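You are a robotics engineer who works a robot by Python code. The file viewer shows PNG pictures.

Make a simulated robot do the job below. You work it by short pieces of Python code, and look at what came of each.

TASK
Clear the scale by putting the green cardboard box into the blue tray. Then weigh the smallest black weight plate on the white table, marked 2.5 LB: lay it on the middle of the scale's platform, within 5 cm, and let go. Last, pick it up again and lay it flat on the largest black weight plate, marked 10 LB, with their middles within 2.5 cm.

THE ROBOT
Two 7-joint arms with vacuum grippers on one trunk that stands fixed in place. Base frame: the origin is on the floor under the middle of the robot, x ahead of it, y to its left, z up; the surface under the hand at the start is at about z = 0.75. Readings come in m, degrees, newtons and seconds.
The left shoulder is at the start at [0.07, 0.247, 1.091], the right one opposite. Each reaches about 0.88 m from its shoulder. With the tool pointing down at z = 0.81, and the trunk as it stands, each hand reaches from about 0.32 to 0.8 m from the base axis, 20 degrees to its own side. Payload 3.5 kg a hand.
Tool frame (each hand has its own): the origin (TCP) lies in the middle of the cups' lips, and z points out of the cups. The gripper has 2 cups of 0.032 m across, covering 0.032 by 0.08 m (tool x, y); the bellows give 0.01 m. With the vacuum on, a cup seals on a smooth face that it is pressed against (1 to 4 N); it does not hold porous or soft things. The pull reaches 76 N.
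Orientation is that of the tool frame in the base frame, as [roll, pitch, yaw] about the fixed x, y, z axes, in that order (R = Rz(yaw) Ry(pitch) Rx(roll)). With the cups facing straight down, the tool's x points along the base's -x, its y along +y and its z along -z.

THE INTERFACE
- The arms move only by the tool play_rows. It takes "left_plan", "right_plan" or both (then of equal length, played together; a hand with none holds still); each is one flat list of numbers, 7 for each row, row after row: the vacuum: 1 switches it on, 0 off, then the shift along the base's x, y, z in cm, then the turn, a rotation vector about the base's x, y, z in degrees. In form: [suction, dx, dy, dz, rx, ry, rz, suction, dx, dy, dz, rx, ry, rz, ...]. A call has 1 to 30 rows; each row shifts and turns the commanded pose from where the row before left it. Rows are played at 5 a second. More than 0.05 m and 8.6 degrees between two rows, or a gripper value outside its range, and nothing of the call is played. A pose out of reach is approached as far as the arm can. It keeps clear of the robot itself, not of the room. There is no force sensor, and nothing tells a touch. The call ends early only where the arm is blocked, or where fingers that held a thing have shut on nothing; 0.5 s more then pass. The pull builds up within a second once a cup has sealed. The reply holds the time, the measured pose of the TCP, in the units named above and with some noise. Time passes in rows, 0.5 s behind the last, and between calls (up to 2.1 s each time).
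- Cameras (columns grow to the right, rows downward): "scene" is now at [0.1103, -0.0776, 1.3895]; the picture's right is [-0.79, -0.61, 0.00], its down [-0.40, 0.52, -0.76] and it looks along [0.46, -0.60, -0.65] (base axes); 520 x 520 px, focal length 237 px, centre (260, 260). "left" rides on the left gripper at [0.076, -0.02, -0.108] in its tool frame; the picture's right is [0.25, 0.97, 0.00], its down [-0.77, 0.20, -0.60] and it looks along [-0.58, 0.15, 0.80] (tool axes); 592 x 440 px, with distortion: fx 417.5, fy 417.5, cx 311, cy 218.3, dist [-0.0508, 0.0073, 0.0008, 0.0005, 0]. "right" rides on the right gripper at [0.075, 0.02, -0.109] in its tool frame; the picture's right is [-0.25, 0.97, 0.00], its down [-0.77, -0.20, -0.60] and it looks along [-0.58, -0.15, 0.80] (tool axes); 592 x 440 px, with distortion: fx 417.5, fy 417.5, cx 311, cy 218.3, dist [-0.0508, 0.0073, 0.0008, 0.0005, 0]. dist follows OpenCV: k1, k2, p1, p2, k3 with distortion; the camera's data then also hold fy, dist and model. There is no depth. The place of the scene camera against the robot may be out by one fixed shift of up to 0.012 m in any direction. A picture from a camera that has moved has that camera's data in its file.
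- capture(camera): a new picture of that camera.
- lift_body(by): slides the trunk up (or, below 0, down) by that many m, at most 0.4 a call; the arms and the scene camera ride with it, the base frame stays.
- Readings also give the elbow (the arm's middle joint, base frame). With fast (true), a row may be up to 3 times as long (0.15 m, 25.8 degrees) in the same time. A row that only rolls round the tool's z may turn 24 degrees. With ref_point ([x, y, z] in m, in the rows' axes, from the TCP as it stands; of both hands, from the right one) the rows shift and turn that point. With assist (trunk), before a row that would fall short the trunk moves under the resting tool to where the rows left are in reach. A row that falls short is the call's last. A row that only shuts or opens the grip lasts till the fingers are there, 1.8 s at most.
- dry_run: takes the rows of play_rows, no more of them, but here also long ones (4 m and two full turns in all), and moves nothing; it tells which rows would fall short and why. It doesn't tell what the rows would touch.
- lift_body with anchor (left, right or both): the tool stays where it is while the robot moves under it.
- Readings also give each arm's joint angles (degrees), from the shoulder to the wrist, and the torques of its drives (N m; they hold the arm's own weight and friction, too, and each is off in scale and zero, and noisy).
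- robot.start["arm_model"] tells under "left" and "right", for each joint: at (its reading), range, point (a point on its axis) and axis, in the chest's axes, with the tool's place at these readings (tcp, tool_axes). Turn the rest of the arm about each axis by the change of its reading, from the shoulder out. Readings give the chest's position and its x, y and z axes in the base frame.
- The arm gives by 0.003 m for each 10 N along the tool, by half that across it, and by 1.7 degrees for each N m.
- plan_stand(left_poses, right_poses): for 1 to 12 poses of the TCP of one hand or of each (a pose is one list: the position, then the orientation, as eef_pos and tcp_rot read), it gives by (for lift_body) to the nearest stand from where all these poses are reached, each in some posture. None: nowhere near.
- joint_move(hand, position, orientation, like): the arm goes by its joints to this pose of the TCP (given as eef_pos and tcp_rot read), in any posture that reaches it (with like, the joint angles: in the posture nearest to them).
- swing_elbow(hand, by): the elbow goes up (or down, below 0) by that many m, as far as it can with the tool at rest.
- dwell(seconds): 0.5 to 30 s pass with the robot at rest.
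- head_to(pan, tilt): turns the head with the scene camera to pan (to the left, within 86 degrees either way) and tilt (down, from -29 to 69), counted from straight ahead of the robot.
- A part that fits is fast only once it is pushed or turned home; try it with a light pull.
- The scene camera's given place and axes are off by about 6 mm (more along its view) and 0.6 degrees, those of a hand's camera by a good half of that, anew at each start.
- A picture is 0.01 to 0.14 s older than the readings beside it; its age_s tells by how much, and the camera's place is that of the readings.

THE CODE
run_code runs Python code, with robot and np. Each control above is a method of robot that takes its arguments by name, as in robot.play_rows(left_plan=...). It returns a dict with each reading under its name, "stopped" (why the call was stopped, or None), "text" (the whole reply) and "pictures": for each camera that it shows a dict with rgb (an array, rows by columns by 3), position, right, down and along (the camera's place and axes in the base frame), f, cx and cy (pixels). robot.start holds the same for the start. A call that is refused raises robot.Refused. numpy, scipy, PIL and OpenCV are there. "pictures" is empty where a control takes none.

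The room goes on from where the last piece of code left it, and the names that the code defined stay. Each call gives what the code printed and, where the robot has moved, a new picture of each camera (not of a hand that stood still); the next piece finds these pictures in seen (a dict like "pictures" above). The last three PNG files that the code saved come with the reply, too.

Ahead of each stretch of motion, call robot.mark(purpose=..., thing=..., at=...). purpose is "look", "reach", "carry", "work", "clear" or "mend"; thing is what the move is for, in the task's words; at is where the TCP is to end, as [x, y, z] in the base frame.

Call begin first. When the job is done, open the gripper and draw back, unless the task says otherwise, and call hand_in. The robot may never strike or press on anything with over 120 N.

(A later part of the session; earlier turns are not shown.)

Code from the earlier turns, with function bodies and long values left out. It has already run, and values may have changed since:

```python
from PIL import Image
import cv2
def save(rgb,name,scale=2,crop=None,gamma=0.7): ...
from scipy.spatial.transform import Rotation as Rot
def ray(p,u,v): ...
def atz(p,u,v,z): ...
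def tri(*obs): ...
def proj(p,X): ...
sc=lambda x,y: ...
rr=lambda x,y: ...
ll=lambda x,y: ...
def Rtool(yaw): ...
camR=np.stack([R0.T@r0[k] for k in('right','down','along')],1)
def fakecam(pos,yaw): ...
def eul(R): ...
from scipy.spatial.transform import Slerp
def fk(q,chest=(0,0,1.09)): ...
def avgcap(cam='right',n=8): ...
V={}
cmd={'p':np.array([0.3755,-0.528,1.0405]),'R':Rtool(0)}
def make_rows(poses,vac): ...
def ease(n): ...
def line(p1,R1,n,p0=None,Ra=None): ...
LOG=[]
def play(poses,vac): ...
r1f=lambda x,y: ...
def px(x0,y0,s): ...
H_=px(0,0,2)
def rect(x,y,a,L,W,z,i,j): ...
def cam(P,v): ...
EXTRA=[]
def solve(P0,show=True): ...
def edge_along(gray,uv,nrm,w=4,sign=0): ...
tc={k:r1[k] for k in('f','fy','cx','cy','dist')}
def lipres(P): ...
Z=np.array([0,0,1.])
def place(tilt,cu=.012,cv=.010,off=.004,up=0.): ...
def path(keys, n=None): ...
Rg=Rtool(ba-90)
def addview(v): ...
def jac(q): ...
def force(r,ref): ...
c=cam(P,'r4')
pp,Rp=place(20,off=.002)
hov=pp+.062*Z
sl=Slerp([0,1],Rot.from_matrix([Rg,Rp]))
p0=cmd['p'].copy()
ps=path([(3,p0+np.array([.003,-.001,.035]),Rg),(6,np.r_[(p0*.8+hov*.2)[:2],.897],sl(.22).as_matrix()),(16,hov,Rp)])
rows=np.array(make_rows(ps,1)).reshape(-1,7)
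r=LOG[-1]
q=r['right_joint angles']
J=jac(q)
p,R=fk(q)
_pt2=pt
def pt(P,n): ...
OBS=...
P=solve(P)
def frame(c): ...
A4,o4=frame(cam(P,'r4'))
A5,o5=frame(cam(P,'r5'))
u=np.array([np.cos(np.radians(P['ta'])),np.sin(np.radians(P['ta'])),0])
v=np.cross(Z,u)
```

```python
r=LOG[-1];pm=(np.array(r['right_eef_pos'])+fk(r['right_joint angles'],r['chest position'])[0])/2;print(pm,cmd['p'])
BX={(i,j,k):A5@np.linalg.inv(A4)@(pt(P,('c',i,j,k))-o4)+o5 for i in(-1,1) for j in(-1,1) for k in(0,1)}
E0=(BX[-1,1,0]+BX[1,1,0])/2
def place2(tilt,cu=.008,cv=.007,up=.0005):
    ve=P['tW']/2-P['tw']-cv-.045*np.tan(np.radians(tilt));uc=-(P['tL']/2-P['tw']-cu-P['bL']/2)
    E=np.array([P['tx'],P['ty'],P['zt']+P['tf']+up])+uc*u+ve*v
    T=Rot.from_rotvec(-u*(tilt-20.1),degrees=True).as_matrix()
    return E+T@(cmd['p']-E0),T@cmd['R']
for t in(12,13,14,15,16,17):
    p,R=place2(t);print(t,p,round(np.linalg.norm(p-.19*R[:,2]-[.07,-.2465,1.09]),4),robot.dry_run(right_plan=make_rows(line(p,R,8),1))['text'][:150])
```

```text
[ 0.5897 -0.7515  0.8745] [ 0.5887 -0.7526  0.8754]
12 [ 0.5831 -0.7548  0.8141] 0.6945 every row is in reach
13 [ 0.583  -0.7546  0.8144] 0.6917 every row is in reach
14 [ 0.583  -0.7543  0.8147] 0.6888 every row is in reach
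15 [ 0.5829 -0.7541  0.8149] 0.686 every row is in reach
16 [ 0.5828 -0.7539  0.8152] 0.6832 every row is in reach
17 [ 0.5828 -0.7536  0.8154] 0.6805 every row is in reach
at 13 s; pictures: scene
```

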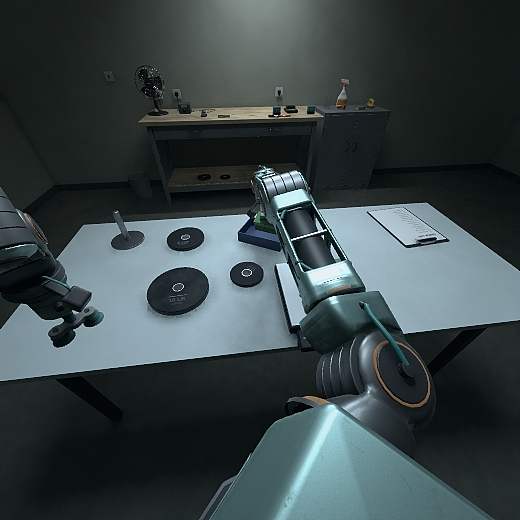

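```python
p,R=place2(14)
robot.mark(purpose='carry',thing='green cardboard box',at=p.tolist())
r=play(line(p,R,8),1)
V['r6']=avgcap();V['s6']=avgcap('scene');save(V['r6']['rgb'],'a.png',2);save(V['s6']['rgb'],'b.png',10,(225,185,335,295))
A6,o6=frame(cam(P,'r6'))
for i in(-1,1):
  for j in(1,-1):
        X=A6@np.linalg.inv(A4)@(pt(P,('c',i,j,0))-o4)+o6;d=X-[P['tx'],P['ty'],0];print(i,j,np.round([d@u,d@v,X[2]],4))
q=r['right_joint angles'];J=jac(q);print(np.array(r['right_joint torques'])+J[:3].T@(-76*fk(q)[1][:,2]))
```

```text
cmd [ 0.583  -0.7543  0.8147] [180.   13.9 104.9] stopped None
clock: 14.7
right_eef_pos: [0.5836, -0.7528, 0.8133]
right_tcp_rot: [179.8, 14.0, 104.8]
right_joint angles: [95.9, 40.9, -13.2, 25.2, -2.9, -57.4, 36.9]
right_joint torques: [-15.15, 7.16, -0.48, 15.27, 0.15, 0.33, 0.01]
right_elbow: [0.3355, -0.487, 1.0902]
right joints allow a turn about the tool's z of: [160.0, -220.0]
trunk travel left (down, up): [-0.586, 0.254]
chest position: [0.0006, 0.0005, 1.0893]
chest axes: [[1.0, 0.0, -0.0002], [0.0, 1.0, -0.0001], [0.0002, 0.0001, 1.0]]
head pan, tilt: [-52.1, 40.9]
-1 1 [-0.0872  0.0482  0.7552]
-1 -1 [-0.0872 -0.0086  0.7695]
1 1 [0.0215 0.0483 0.7555]
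1 -1 [ 0.0216 -0.0085  0.7698]
[21.325  -2.7622 -0.4799 -7.3653  0.152   0.3349  0.01  ]
at 15 s; pictures: scene, right, a.png, b.png
```

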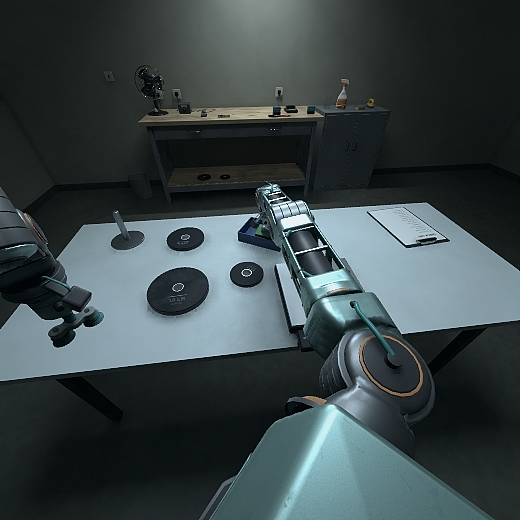

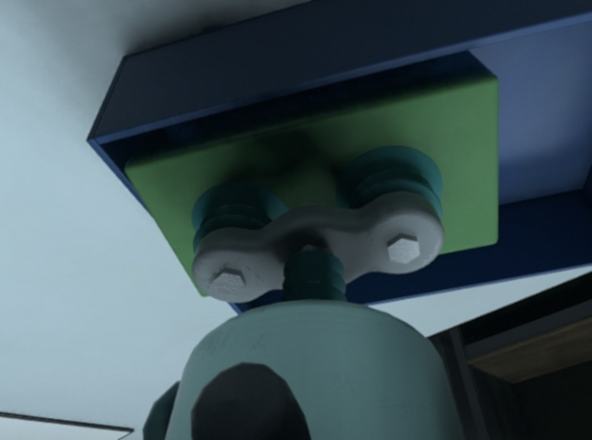

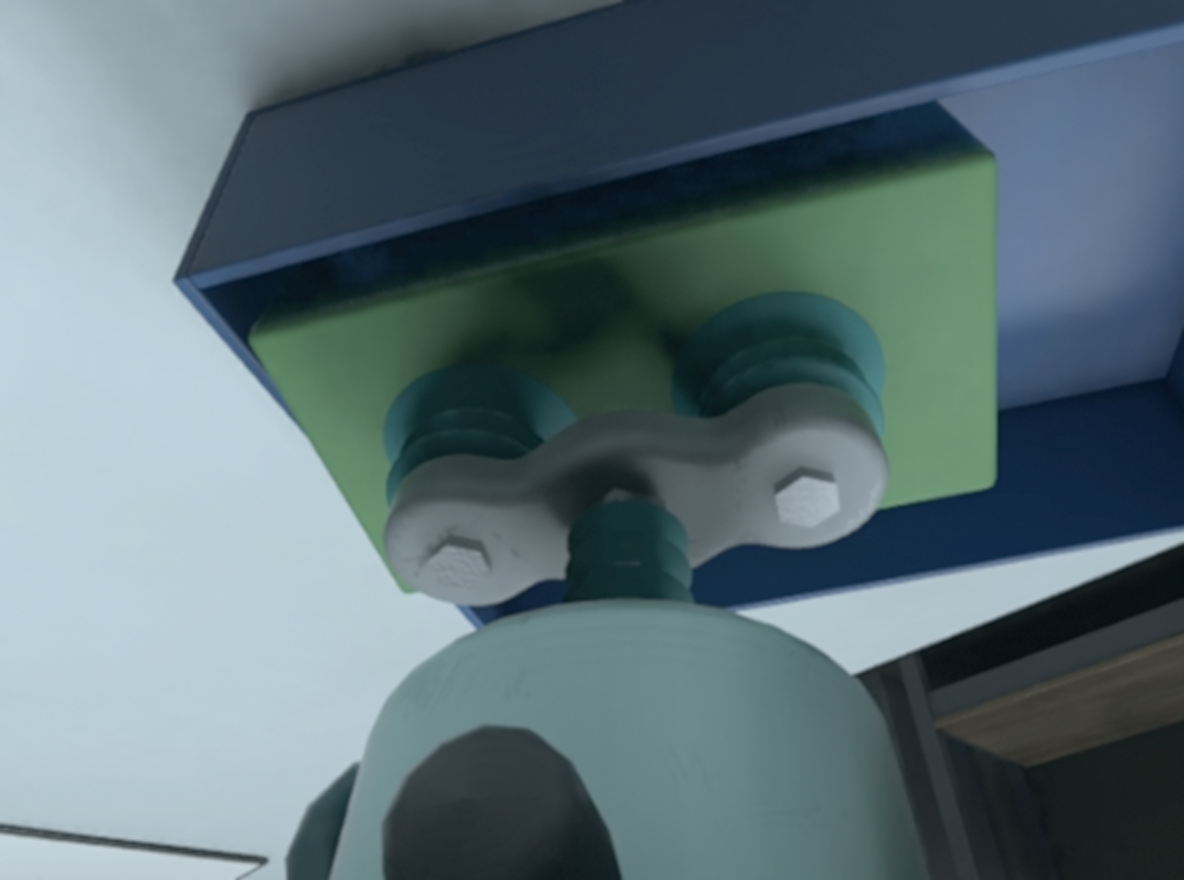

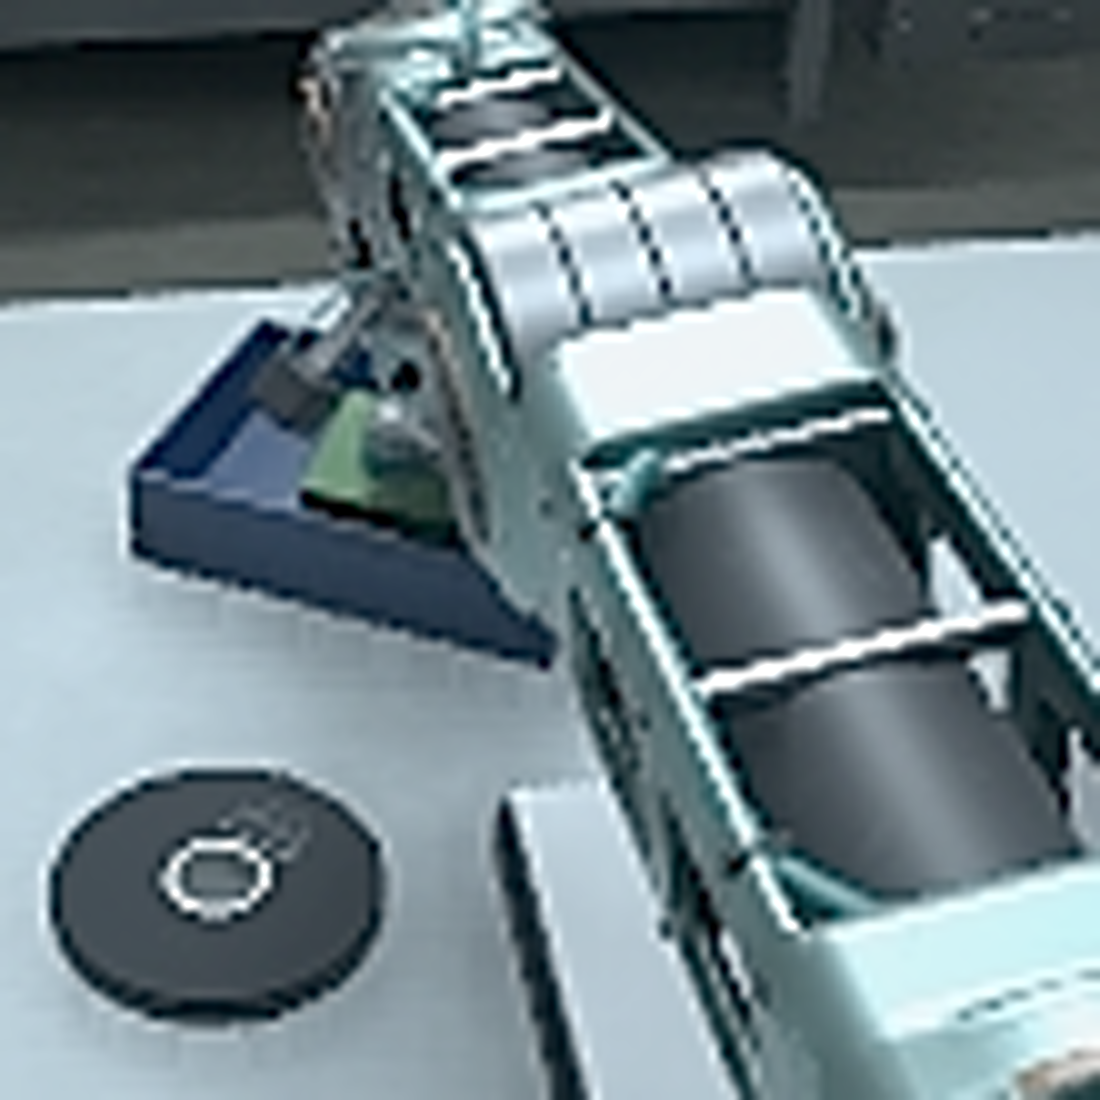

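```python
def ortho(vn,c,z,half=.08,n=640,gamma=.6):
    cc=cam(P,vn);xs=np.linspace(half,-half,n);X,Y=np.meshgrid(xs,xs,indexing='ij')
    uv=proj(cc,np.stack([X.ravel()+c[0],Y.ravel()+c[1],np.full(n*n,z)],1)).reshape(n,n,2).astype(np.float32)
    im=cv2.remap(V[vn]['rgb'],uv[...,0],uv[...,1],cv2.INTER_CUBIC)
    return (255*(im/255.)**gamma).astype(np.uint8)
def circ(im,c,q,rad,half=.08,col=(255,0,0)):
    n=im.shape[0];s=(n-1)/2/half
    cv2.circle(im,(int(round(((n-1)/2-(q[1]-c[1])*s)*16)),int(round(((n-1)/2-(q[0]-c[0])*s)*16))),int(round(rad*s*16)),col,1,cv2.LINE_AA,4)
c1=np.array([P['p1x'],P['p1y']]);ims=[]
for vn in('r0','r1','r3','s6'):
    im=ortho(vn,c1,P['p1z'])
    for rad in(.013,.016,.06):circ(im,c1,c1,rad)
    ims.append(im)
Image.fromarray(np.vstack([np.hstack(ims[:2]),np.hstack(ims[2:])])).save('a.png')
for yaw in(0,-15,-30):
    d=.028*np.array([np.cos(np.radians(yaw)),np.sin(np.radians(yaw)),0]);Rr=Rtool(yaw)
    a=np.array([*c1,.765])+d;b=np.array([P['sx'],P['sy'],.809])+d;c=np.array([P['p2x'],P['p2y'],.786])+d
    print(yaw,robot.dry_run(right_plan=make_rows([(cmd['p']+.05*Z,cmd['R']),(a+.08*Z,Rr),(a,Rr),(a+.08*Z,Rr),(b+.03*Z,Rr),(b,Rr),(b+.04*Z,Rr),(c+.05*Z,Rr),(c,Rr),(c+.12*Z,Rr)],0))['text'])
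```

```text
0 every row is in reach
-15 every row is in reach
-30 every row is in reach
at 15 s; pictures: scene, a.png
```

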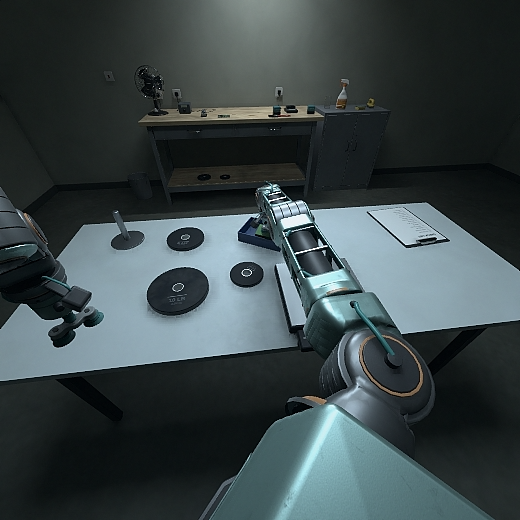

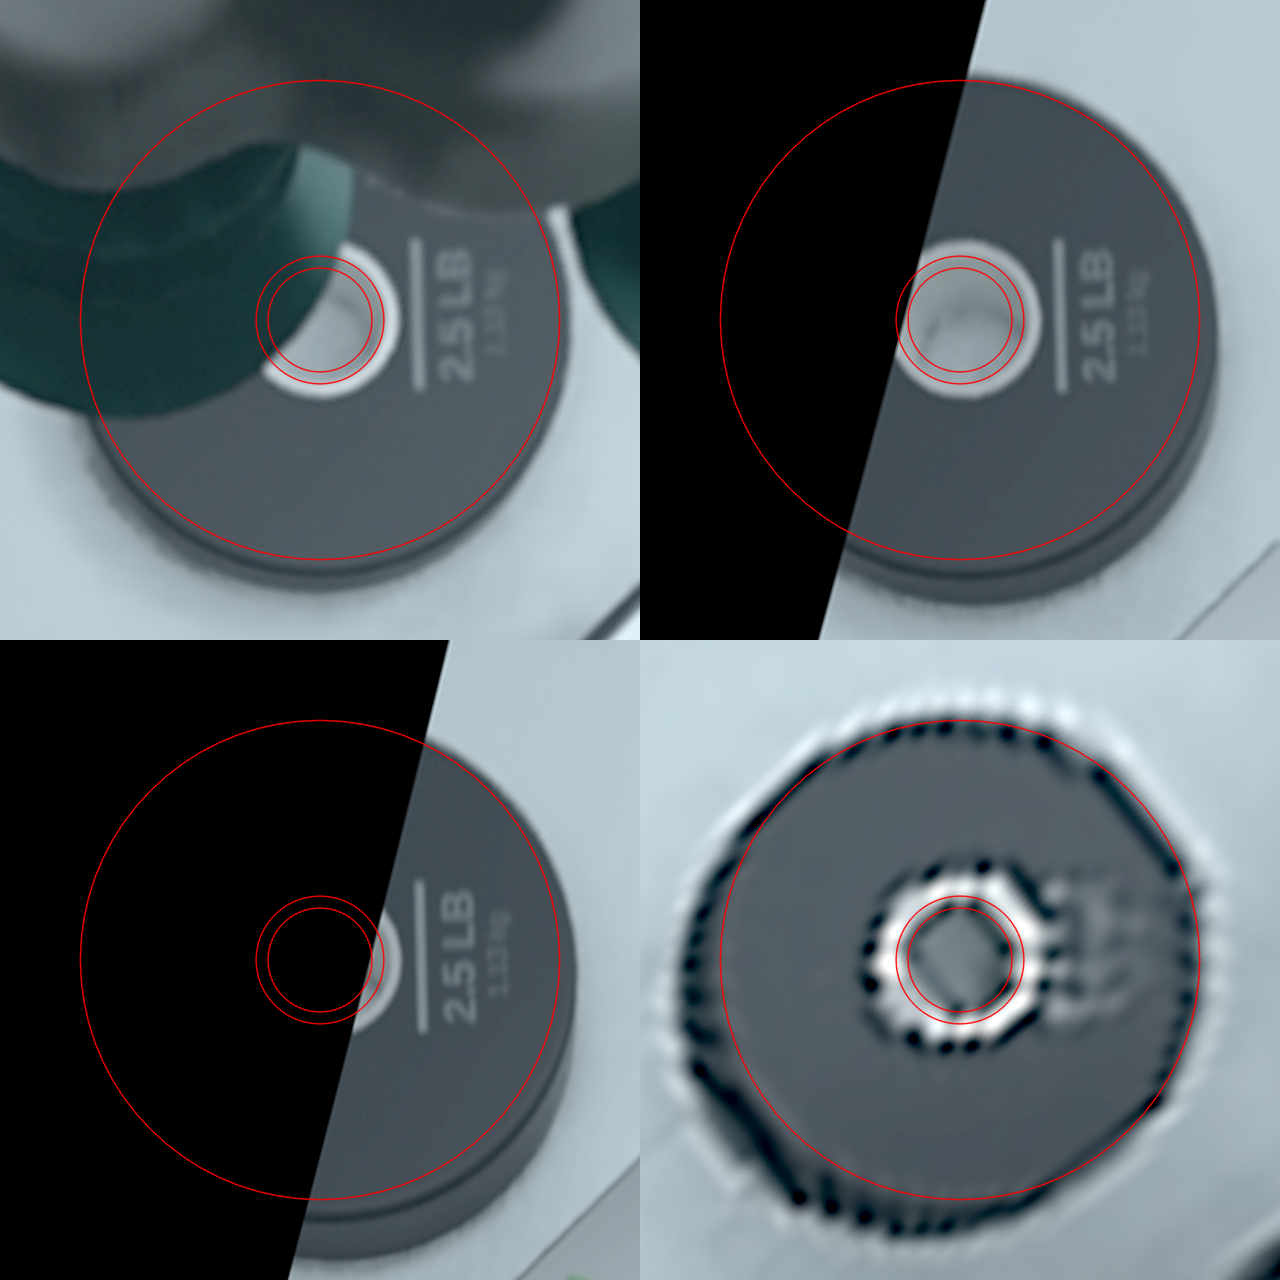

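```python
p0=cmd['p']-.0015*Z;Rp=cmd['R']
Rq=Rtool(-30);sl=Slerp([0,1],Rot.from_matrix([Rp,Rq]))
up=p0+np.array([-.014,.030,.055])
robot.mark(purpose='clear',thing='green cardboard box',at=up.tolist())
ps=[(p0,Rp)]*6+line(up,sl(.08).as_matrix(),5,p0,Rp)
r=play(ps,[1,1]+[0]*9)
V['r7']=avgcap();V['s7']=avgcap('scene');save(V['r7']['rgb'],'a.png',2);save(V['s7']['rgb'],'b.png',10,(225,185,335,295))
```

```text
cmd [ 0.569  -0.7243  0.8682] [-179.6   12.8  108.6] stopped None
clock: 17.5
right_eef_pos: [0.5689, -0.7249, 0.8674]
right_tcp_rot: [-179.9, 12.9, 108.3]
right_joint angles: [115.3, 36.1, -24.0, 49.0, -2.0, -50.2, 32.3]
right_joint torques: [18.53, -7.34, -0.57, -6.67, 0.2, 0.16, 0.03]
right_elbow: [0.3355, -0.4658, 1.1862]
right joints allow a turn about the tool's z of: [200.0, -260.0]
trunk travel left (down, up): [-0.586, 0.254]
chest position: [-0.0002, 0.001, 1.0895]
chest axes: [[1.0, 0.0, -0.0002], [0.0, 1.0, 0.0003], [0.0002, -0.0003, 1.0]]
head pan, tilt: [-52.1, 40.9]
at 17 s; pictures: scene, right, a.png, b.png
```

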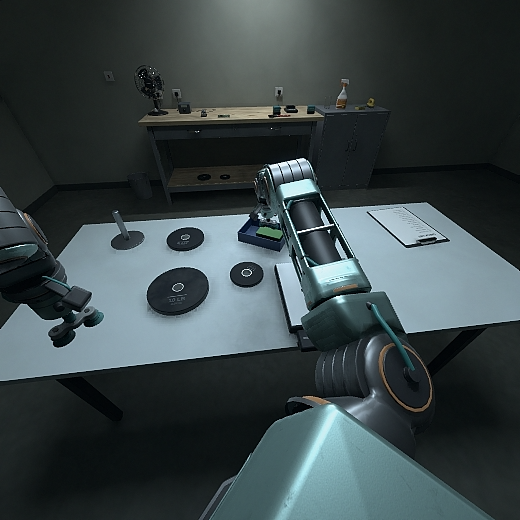

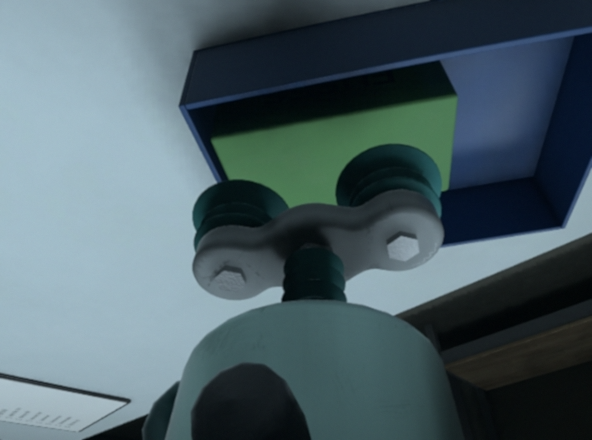

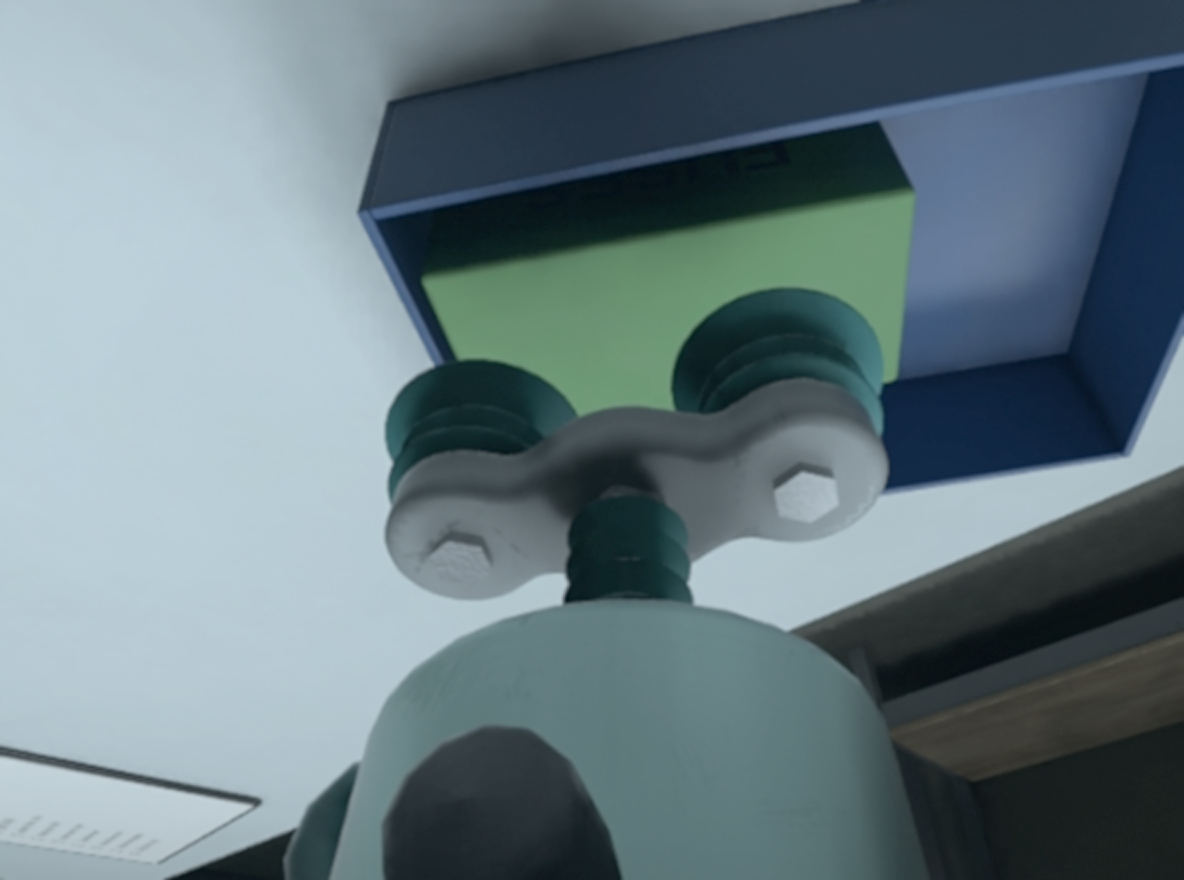

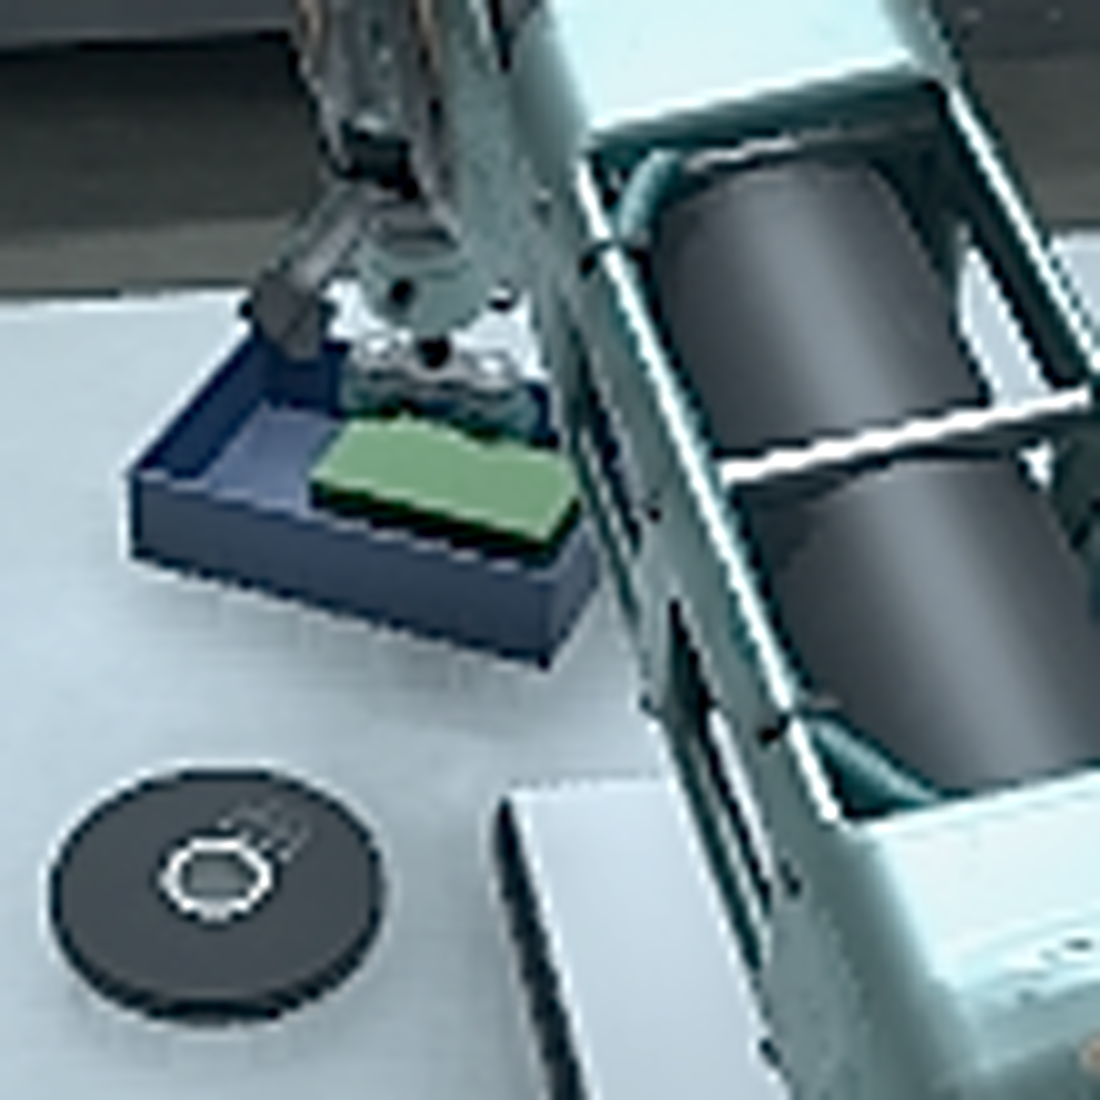

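```python
dq=np.array([np.cos(np.radians(-30)),np.sin(np.radians(-30)),0])
G1=np.array([.534,-.543,.7646])-.033*dq
robot.mark(purpose='reach',thing='smallest black weight plate, 2.5 LB',at=G1.tolist())
p0=cmd['p'].copy();sl=Slerp([0,1],Rot.from_matrix([cmd['R'],Rq]))
def bez(pts,Ra,Rb,n,rot_end=1.):
    pts=np.array(pts,float);t=np.linspace(0,1,400)[:,None]
    B=(1-t)**3*pts[0]+3*(1-t)**2*t*pts[1]+3*(1-t)*t**2*pts[2]+t**3*pts[3]
    s=np.r_[0,np.cumsum(np.linalg.norm(np.diff(B,axis=0),axis=1))];s/=s[-1];sl=Slerp([0,1],Rot.from_matrix([Ra,Rb]))
    return [(np.array([np.interp(e,s,B[:,k]) for k in range(3)]),sl(min(e/rot_end,1)).as_matrix()) for e in ease(n)]
h=G1+.022*Z
ps=bez([p0,p0+[-.02,.06,.005],h+.06*Z,h],cmd['R'],Rq,11,.95)
r=play(ps,0)
V['r8']=avgcap();V['s8']=avgcap('scene');save(V['r8']['rgb'],'a.png',2)
ims=[]
for vn in('r1','r8'):
    im=ortho(vn,c1,P['p1z'])
    for rad in(.02,.063):circ(im,c1,c1,rad)
    for s in(-1,1):circ(im,c1,G1+s*.024*Rq[:,1],.016,col=(255,255,0))
    ims.append(im)
Image.fromarray(np.hstack(ims)).save('b.png')
```

```text
cmd [ 0.5054 -0.5265  0.7866] [-180.    0.  150.] stopped None
clock: 20.1
right_eef_pos: [0.5057, -0.5264, 0.7875]
right_tcp_rot: [-180.0, 0.1, 150.1]
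right_joint angles: [121.9, 19.9, -29.2, 90.3, -17.0, -29.5, 6.7]
right_joint torques: [18.87, -5.11, -2.09, -3.98, -0.05, 0.04, 0.08]
right_elbow: [0.3654, -0.3818, 1.2416]
right joints allow a turn about the tool's z of: [200.0, -210.0]
trunk travel left (down, up): [-0.586, 0.254]
chest position: [-0.0003, 0.0012, 1.0895]
chest axes: [[1.0, 0.0, -0.0001], [0.0, 1.0, 0.0002], [0.0001, -0.0002, 1.0]]
head pan, tilt: [-52.1, 40.9]
at 20 s; pictures: scene, right, a.png, b.png
```

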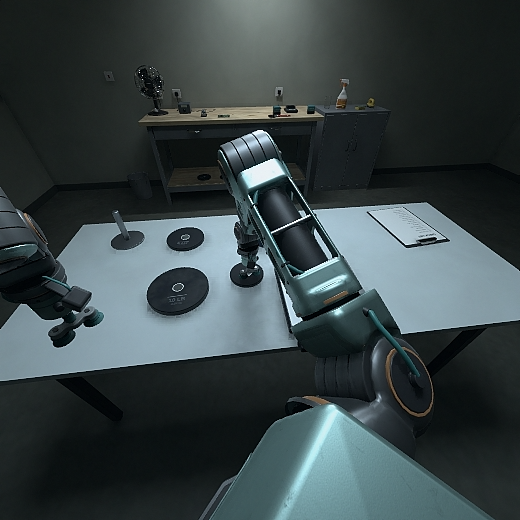

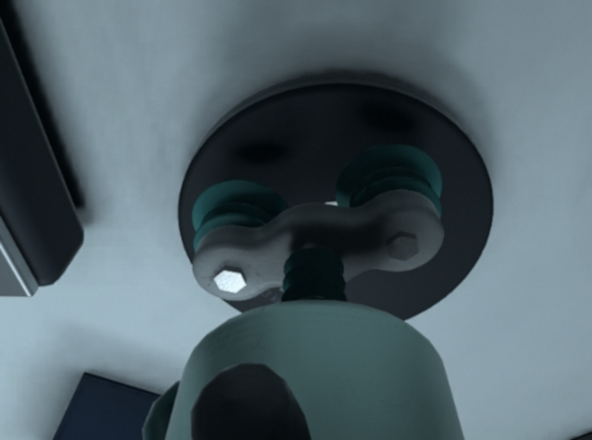

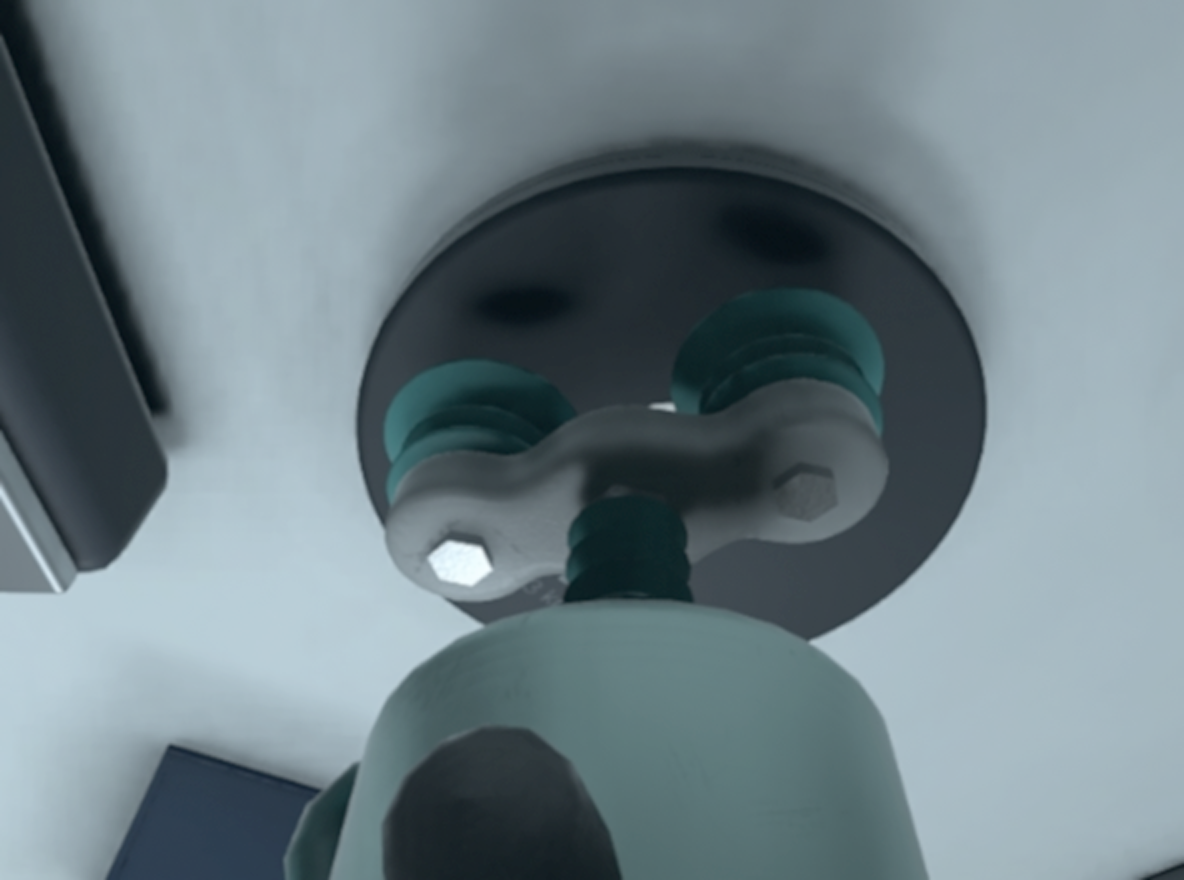

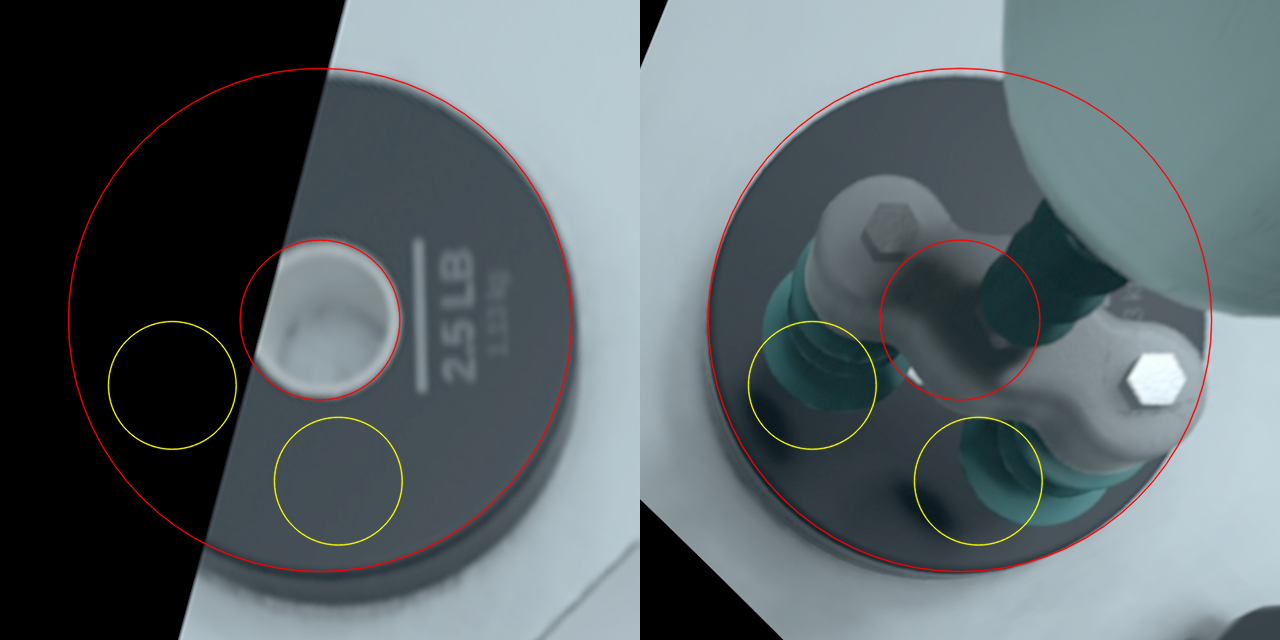

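```python
def tcp_cam(vn):
    A,o=frame(V[vn]);R=A@np.linalg.inv(camR);return o-R@tc['position']
print(tcp_cam('r8'),tcp_cam('r3'),tcp_cam('r4'))
G1=np.array([.5334,-.5428,.7646])-.033*dq
tgt=cmd['p']+(G1-.0025*Z-tcp_cam('r8'));print(tgt)
robot.mark(purpose='reach',thing='smallest black weight plate, 2.5 LB',at=tgt.tolist())
ps=line(tgt,Rq,4);ps+=[ps[-1]]*2
r=play(ps,[0,0,1,1,1,1])
print(force(LOG[-1],LOG[-2]))
V['r9']=avgcap();save(V['r9']['rgb'],'a.png',2);print(tcp_cam('r9'))
```

```text
[ 0.5049 -0.5268  0.7853] [ 0.3315 -0.6422  0.8672] [ 0.3314 -0.6436  0.847 ]
[ 0.5053 -0.526   0.7634]
cmd [ 0.5053 -0.526   0.7634] [-180.    0.  150.] stopped None
clock: 21.4
right_eef_pos: [0.5051, -0.5261, 0.7663]
right_tcp_rot: [-180.0, 0.1, 150.1]
right_joint angles: [118.9, 20.8, -27.9, 89.0, -16.9, -27.9, 6.9]
right_joint torques: [-9.91, 5.17, 1.17, 6.55, 1.04, 0.99, 0.01]
right_elbow: [0.3715, -0.3909, 1.2277]
right joints allow a turn about the tool's z of: [200.0, -210.0]
trunk travel left (down, up): [-0.586, 0.254]
chest position: [-0.0001, 0.0003, 1.0909]
chest axes: [[1.0, -0.0001, 0.0004], [0.0001, 1.0, -0.0005], [-0.0004, 0.0005, 1.0]]
head pan, tilt: [-52.1, 40.9]
(array([-1.972 ,  5.3221, 68.0712]), array([ 0.2061,  0.388 ,  0.2157,  0.1185,  0.097 ,  0.1959, -0.0702]))
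[ 0.505  -0.5264  0.7644]
at 21 s; pictures: scene, right, a.png
```

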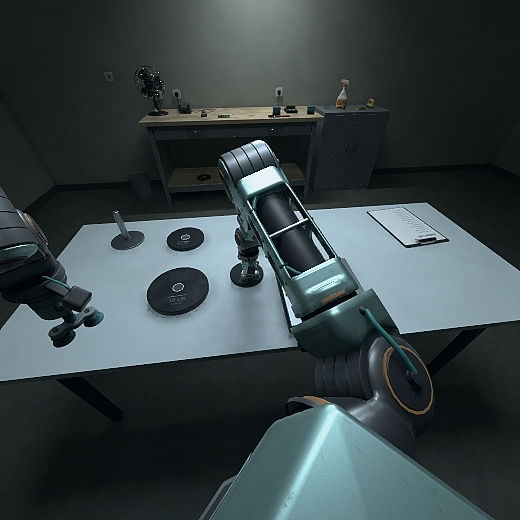

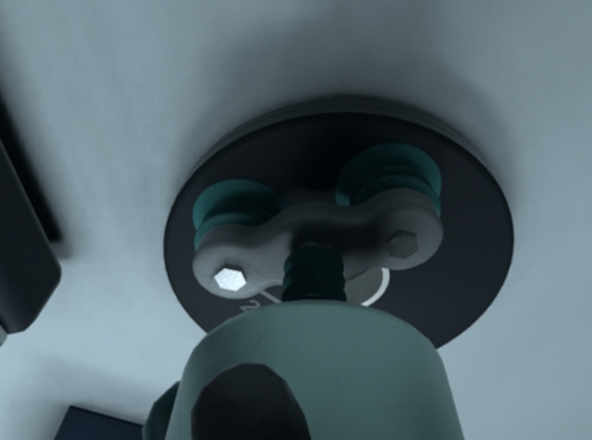

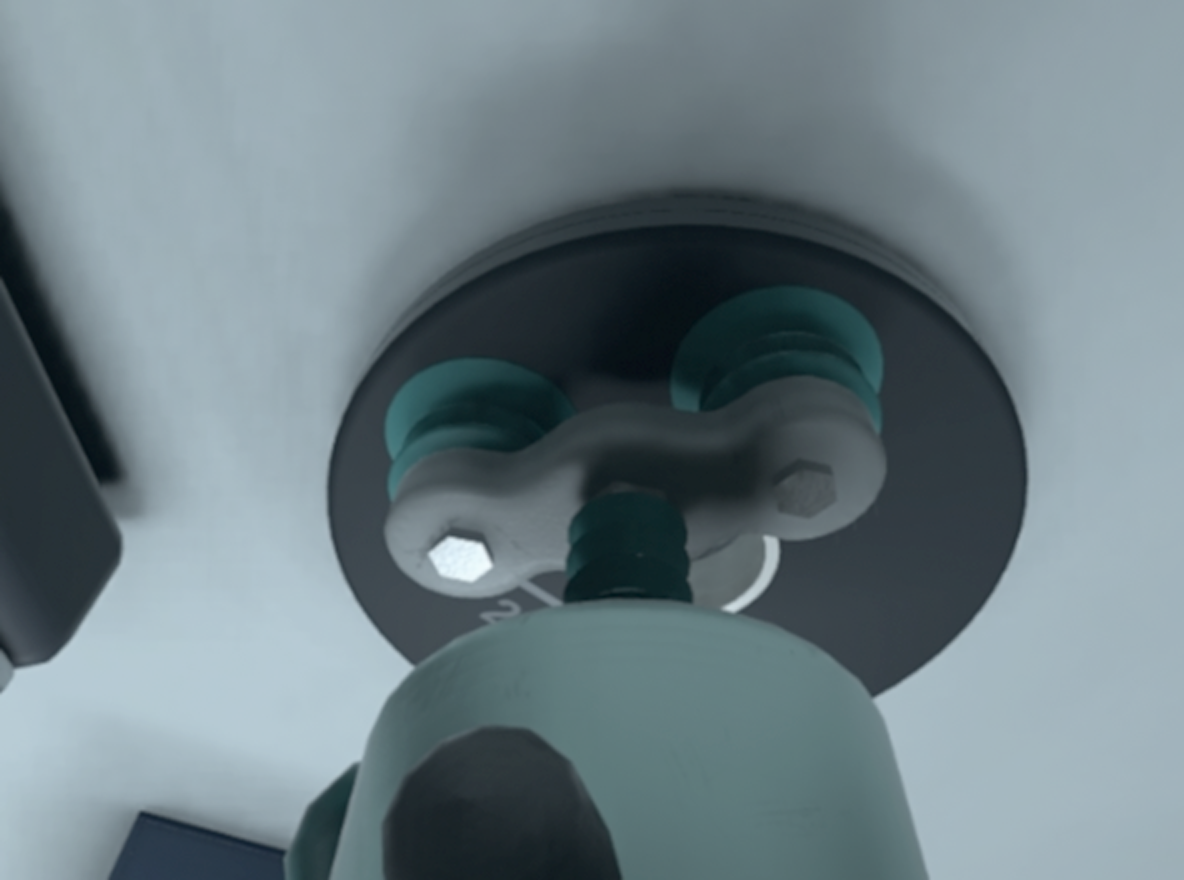

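```python
G2=np.array([P['sx'],P['sy'],.7657+P['sz']-P['zt']])-.033*dq
robot.mark(purpose='carry',thing='smallest black weight plate, 2.5 LB',at=G2.tolist())
r=play(line(cmd['p']+np.array([-.006,-.002,.065]),Rq,7),1)
V['r10']=avgcap();V['s10']=avgcap('scene');save(V['r10']['rgb'],'a.png',2);save(V['s10']['rgb'],'b.png',8,(200,205,320,305));print(tcp_cam('r10'))
```

```text
cmd [ 0.4993 -0.528   0.8284] [-180.    0.  150.] stopped None
clock: 24.1
right_eef_pos: [0.5011, -0.5282, 0.8277]
right_tcp_rot: [179.9, -0.2, 150.0]
right_joint angles: [127.9, 18.8, -31.7, 93.1, -17.1, -32.7, 5.7]
right_joint torques: [-4.4, 3.27, 0.24, 4.79, 1.22, 0.86, 0.0]
right_elbow: [0.3467, -0.3762, 1.2752]
right joints allow a turn about the tool's z of: [200.0, -210.0]
trunk travel left (down, up): [-0.586, 0.254]
chest position: [0.0001, 0.0005, 1.0902]
chest axes: [[1.0, 0.0, -0.001], [0.0, 1.0, 0.0008], [0.001, -0.0008, 1.0]]
head pan, tilt: [-52.1, 40.9]
[ 0.5008 -0.5288  0.826 ]
at 24 s; pictures: scene, right, a.png, b.png
```

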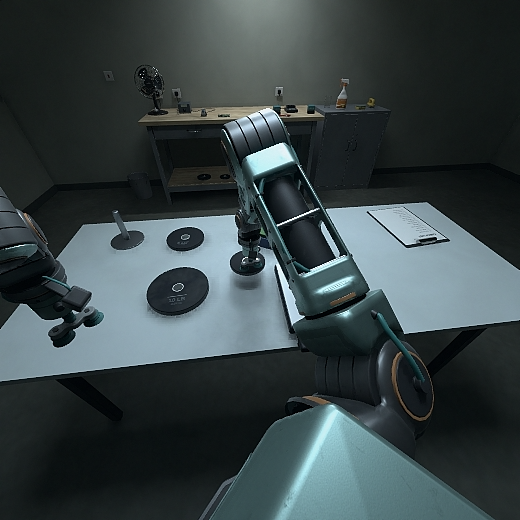

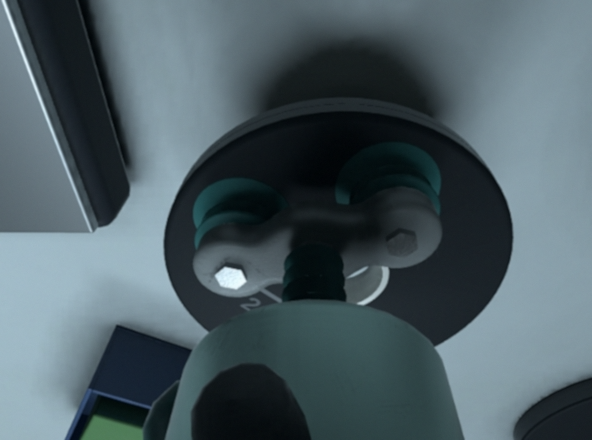

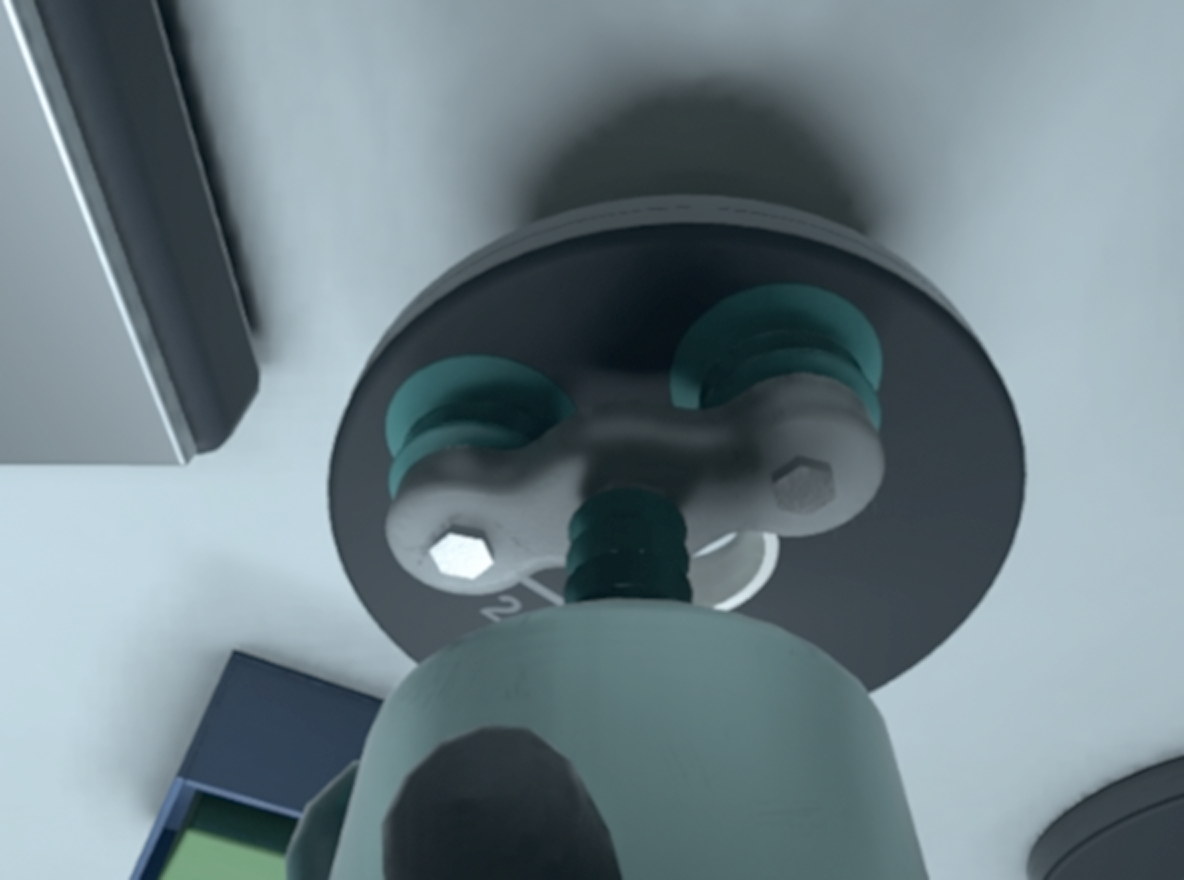

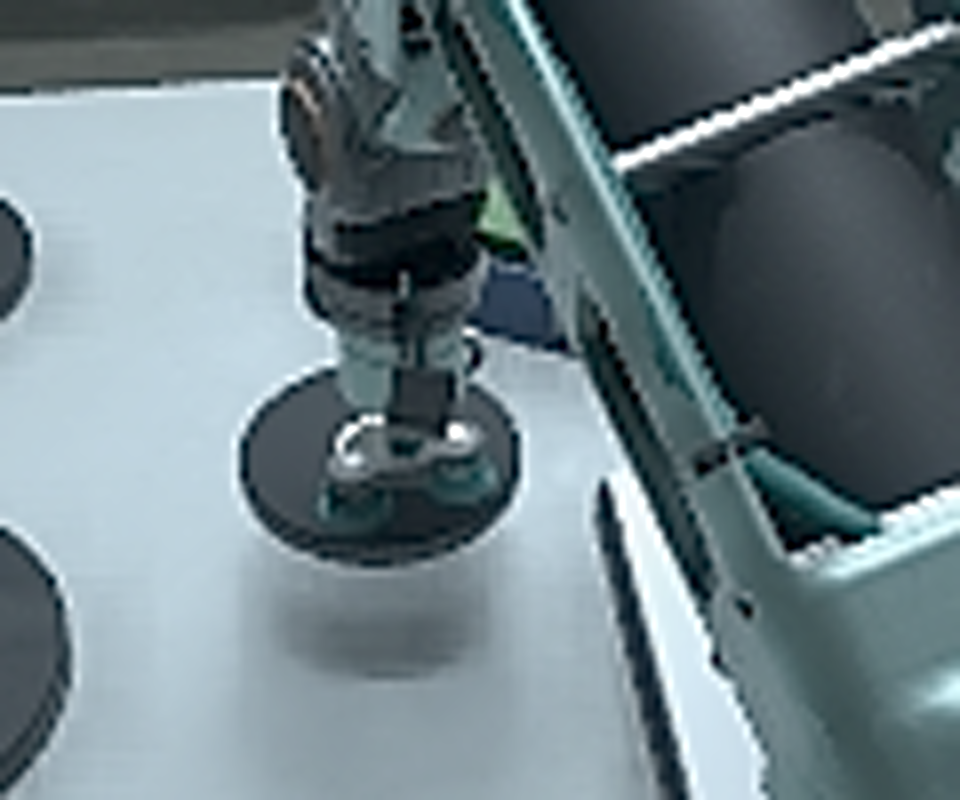

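```python
p0=cmd['p'].copy();G2=np.array([P['sx'],P['sy'],.8095])-.033*dq
robot.mark(purpose='carry',thing='smallest black weight plate, 2.5 LB',at=G2.tolist())
ps=bez([p0,p0+[-.05,-.015,.025],G2+[.01,.003,.06],G2+.003*Z],Rq,Rq,16)+[(G2+.001*Z,Rq),(G2,Rq)]
print(np.array([p for p,_ in ps]))
r=play(ps,1)
V['r11']=avgcap();V['s11']=avgcap('scene');save(V['r11']['rgb'],'a.png',2);save(V['s11']['rgb'],'b.png',5,(200,190,410,380));print(tcp_cam('r11'))
q=r['right_joint angles'];J=jac(q);print(np.array(r['right_joint torques'])+J[:3].T@(-76*fk(q)[1][:,2]),J[2])
```

```text
[[ 0.4969 -0.5288  0.8295]
 [ 0.4896 -0.531   0.8325]
 [ 0.4775 -0.5346  0.8363]
 [ 0.4609 -0.5396  0.8404]
 [ 0.4404 -0.5458  0.8443]
 [ 0.4169 -0.553   0.8475]
 [ 0.3913 -0.5607  0.8499]
 [ 0.3645 -0.5688  0.8511]
 [ 0.3377 -0.577   0.8509]
 [ 0.3121 -0.5847  0.849 ]
 [ 0.2886 -0.5919  0.8453]
 [ 0.2686 -0.5979  0.8394]
 [ 0.2534 -0.6026  0.8315]
 [ 0.2442 -0.6053  0.8225]
 [ 0.2408 -0.6064  0.8152]
 [ 0.2402 -0.6066  0.8125]
 [ 0.2402 -0.6066  0.8105]
 [ 0.2402 -0.6066  0.8095]]
cmd [ 0.2402 -0.6066  0.8095] [-180.    0.  150.] stopped None
clock: 27.8
right_eef_pos: [0.2421, -0.6074, 0.8127]
right_tcp_rot: [179.9, 0.5, 149.9]
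right_joint angles: [138.8, 32.1, -61.7, 118.4, -23.9, -13.7, -27.9]
right_joint torques: [-1.04, 3.69, 3.5, 1.18, 0.88, 1.61, 0.1]
right_elbow: [0.2721, -0.459, 1.2969]
right joints allow a turn about the tool's z of: [210.0, -150.0]
trunk travel left (down, up): [-0.586, 0.254]
chest position: [0.001, -0.0012, 1.0901]
chest axes: [[1.0, 0.0, -0.0002], [0.0, 1.0, 0.0003], [0.0002, -0.0003, 1.0]]
head pan, tilt: [-52.1, 40.9]
[ 0.2428 -0.6071  0.8106]
[ 11.8391 -16.6752  -4.8782  -6.8052   0.8822   1.6128   0.1   ] [ 0.1714 -0.2701 -0.1092 -0.1091 -0.0007  0.0016  0.    ]
at 28 s; pictures: scene, right, a.png, b.png
```

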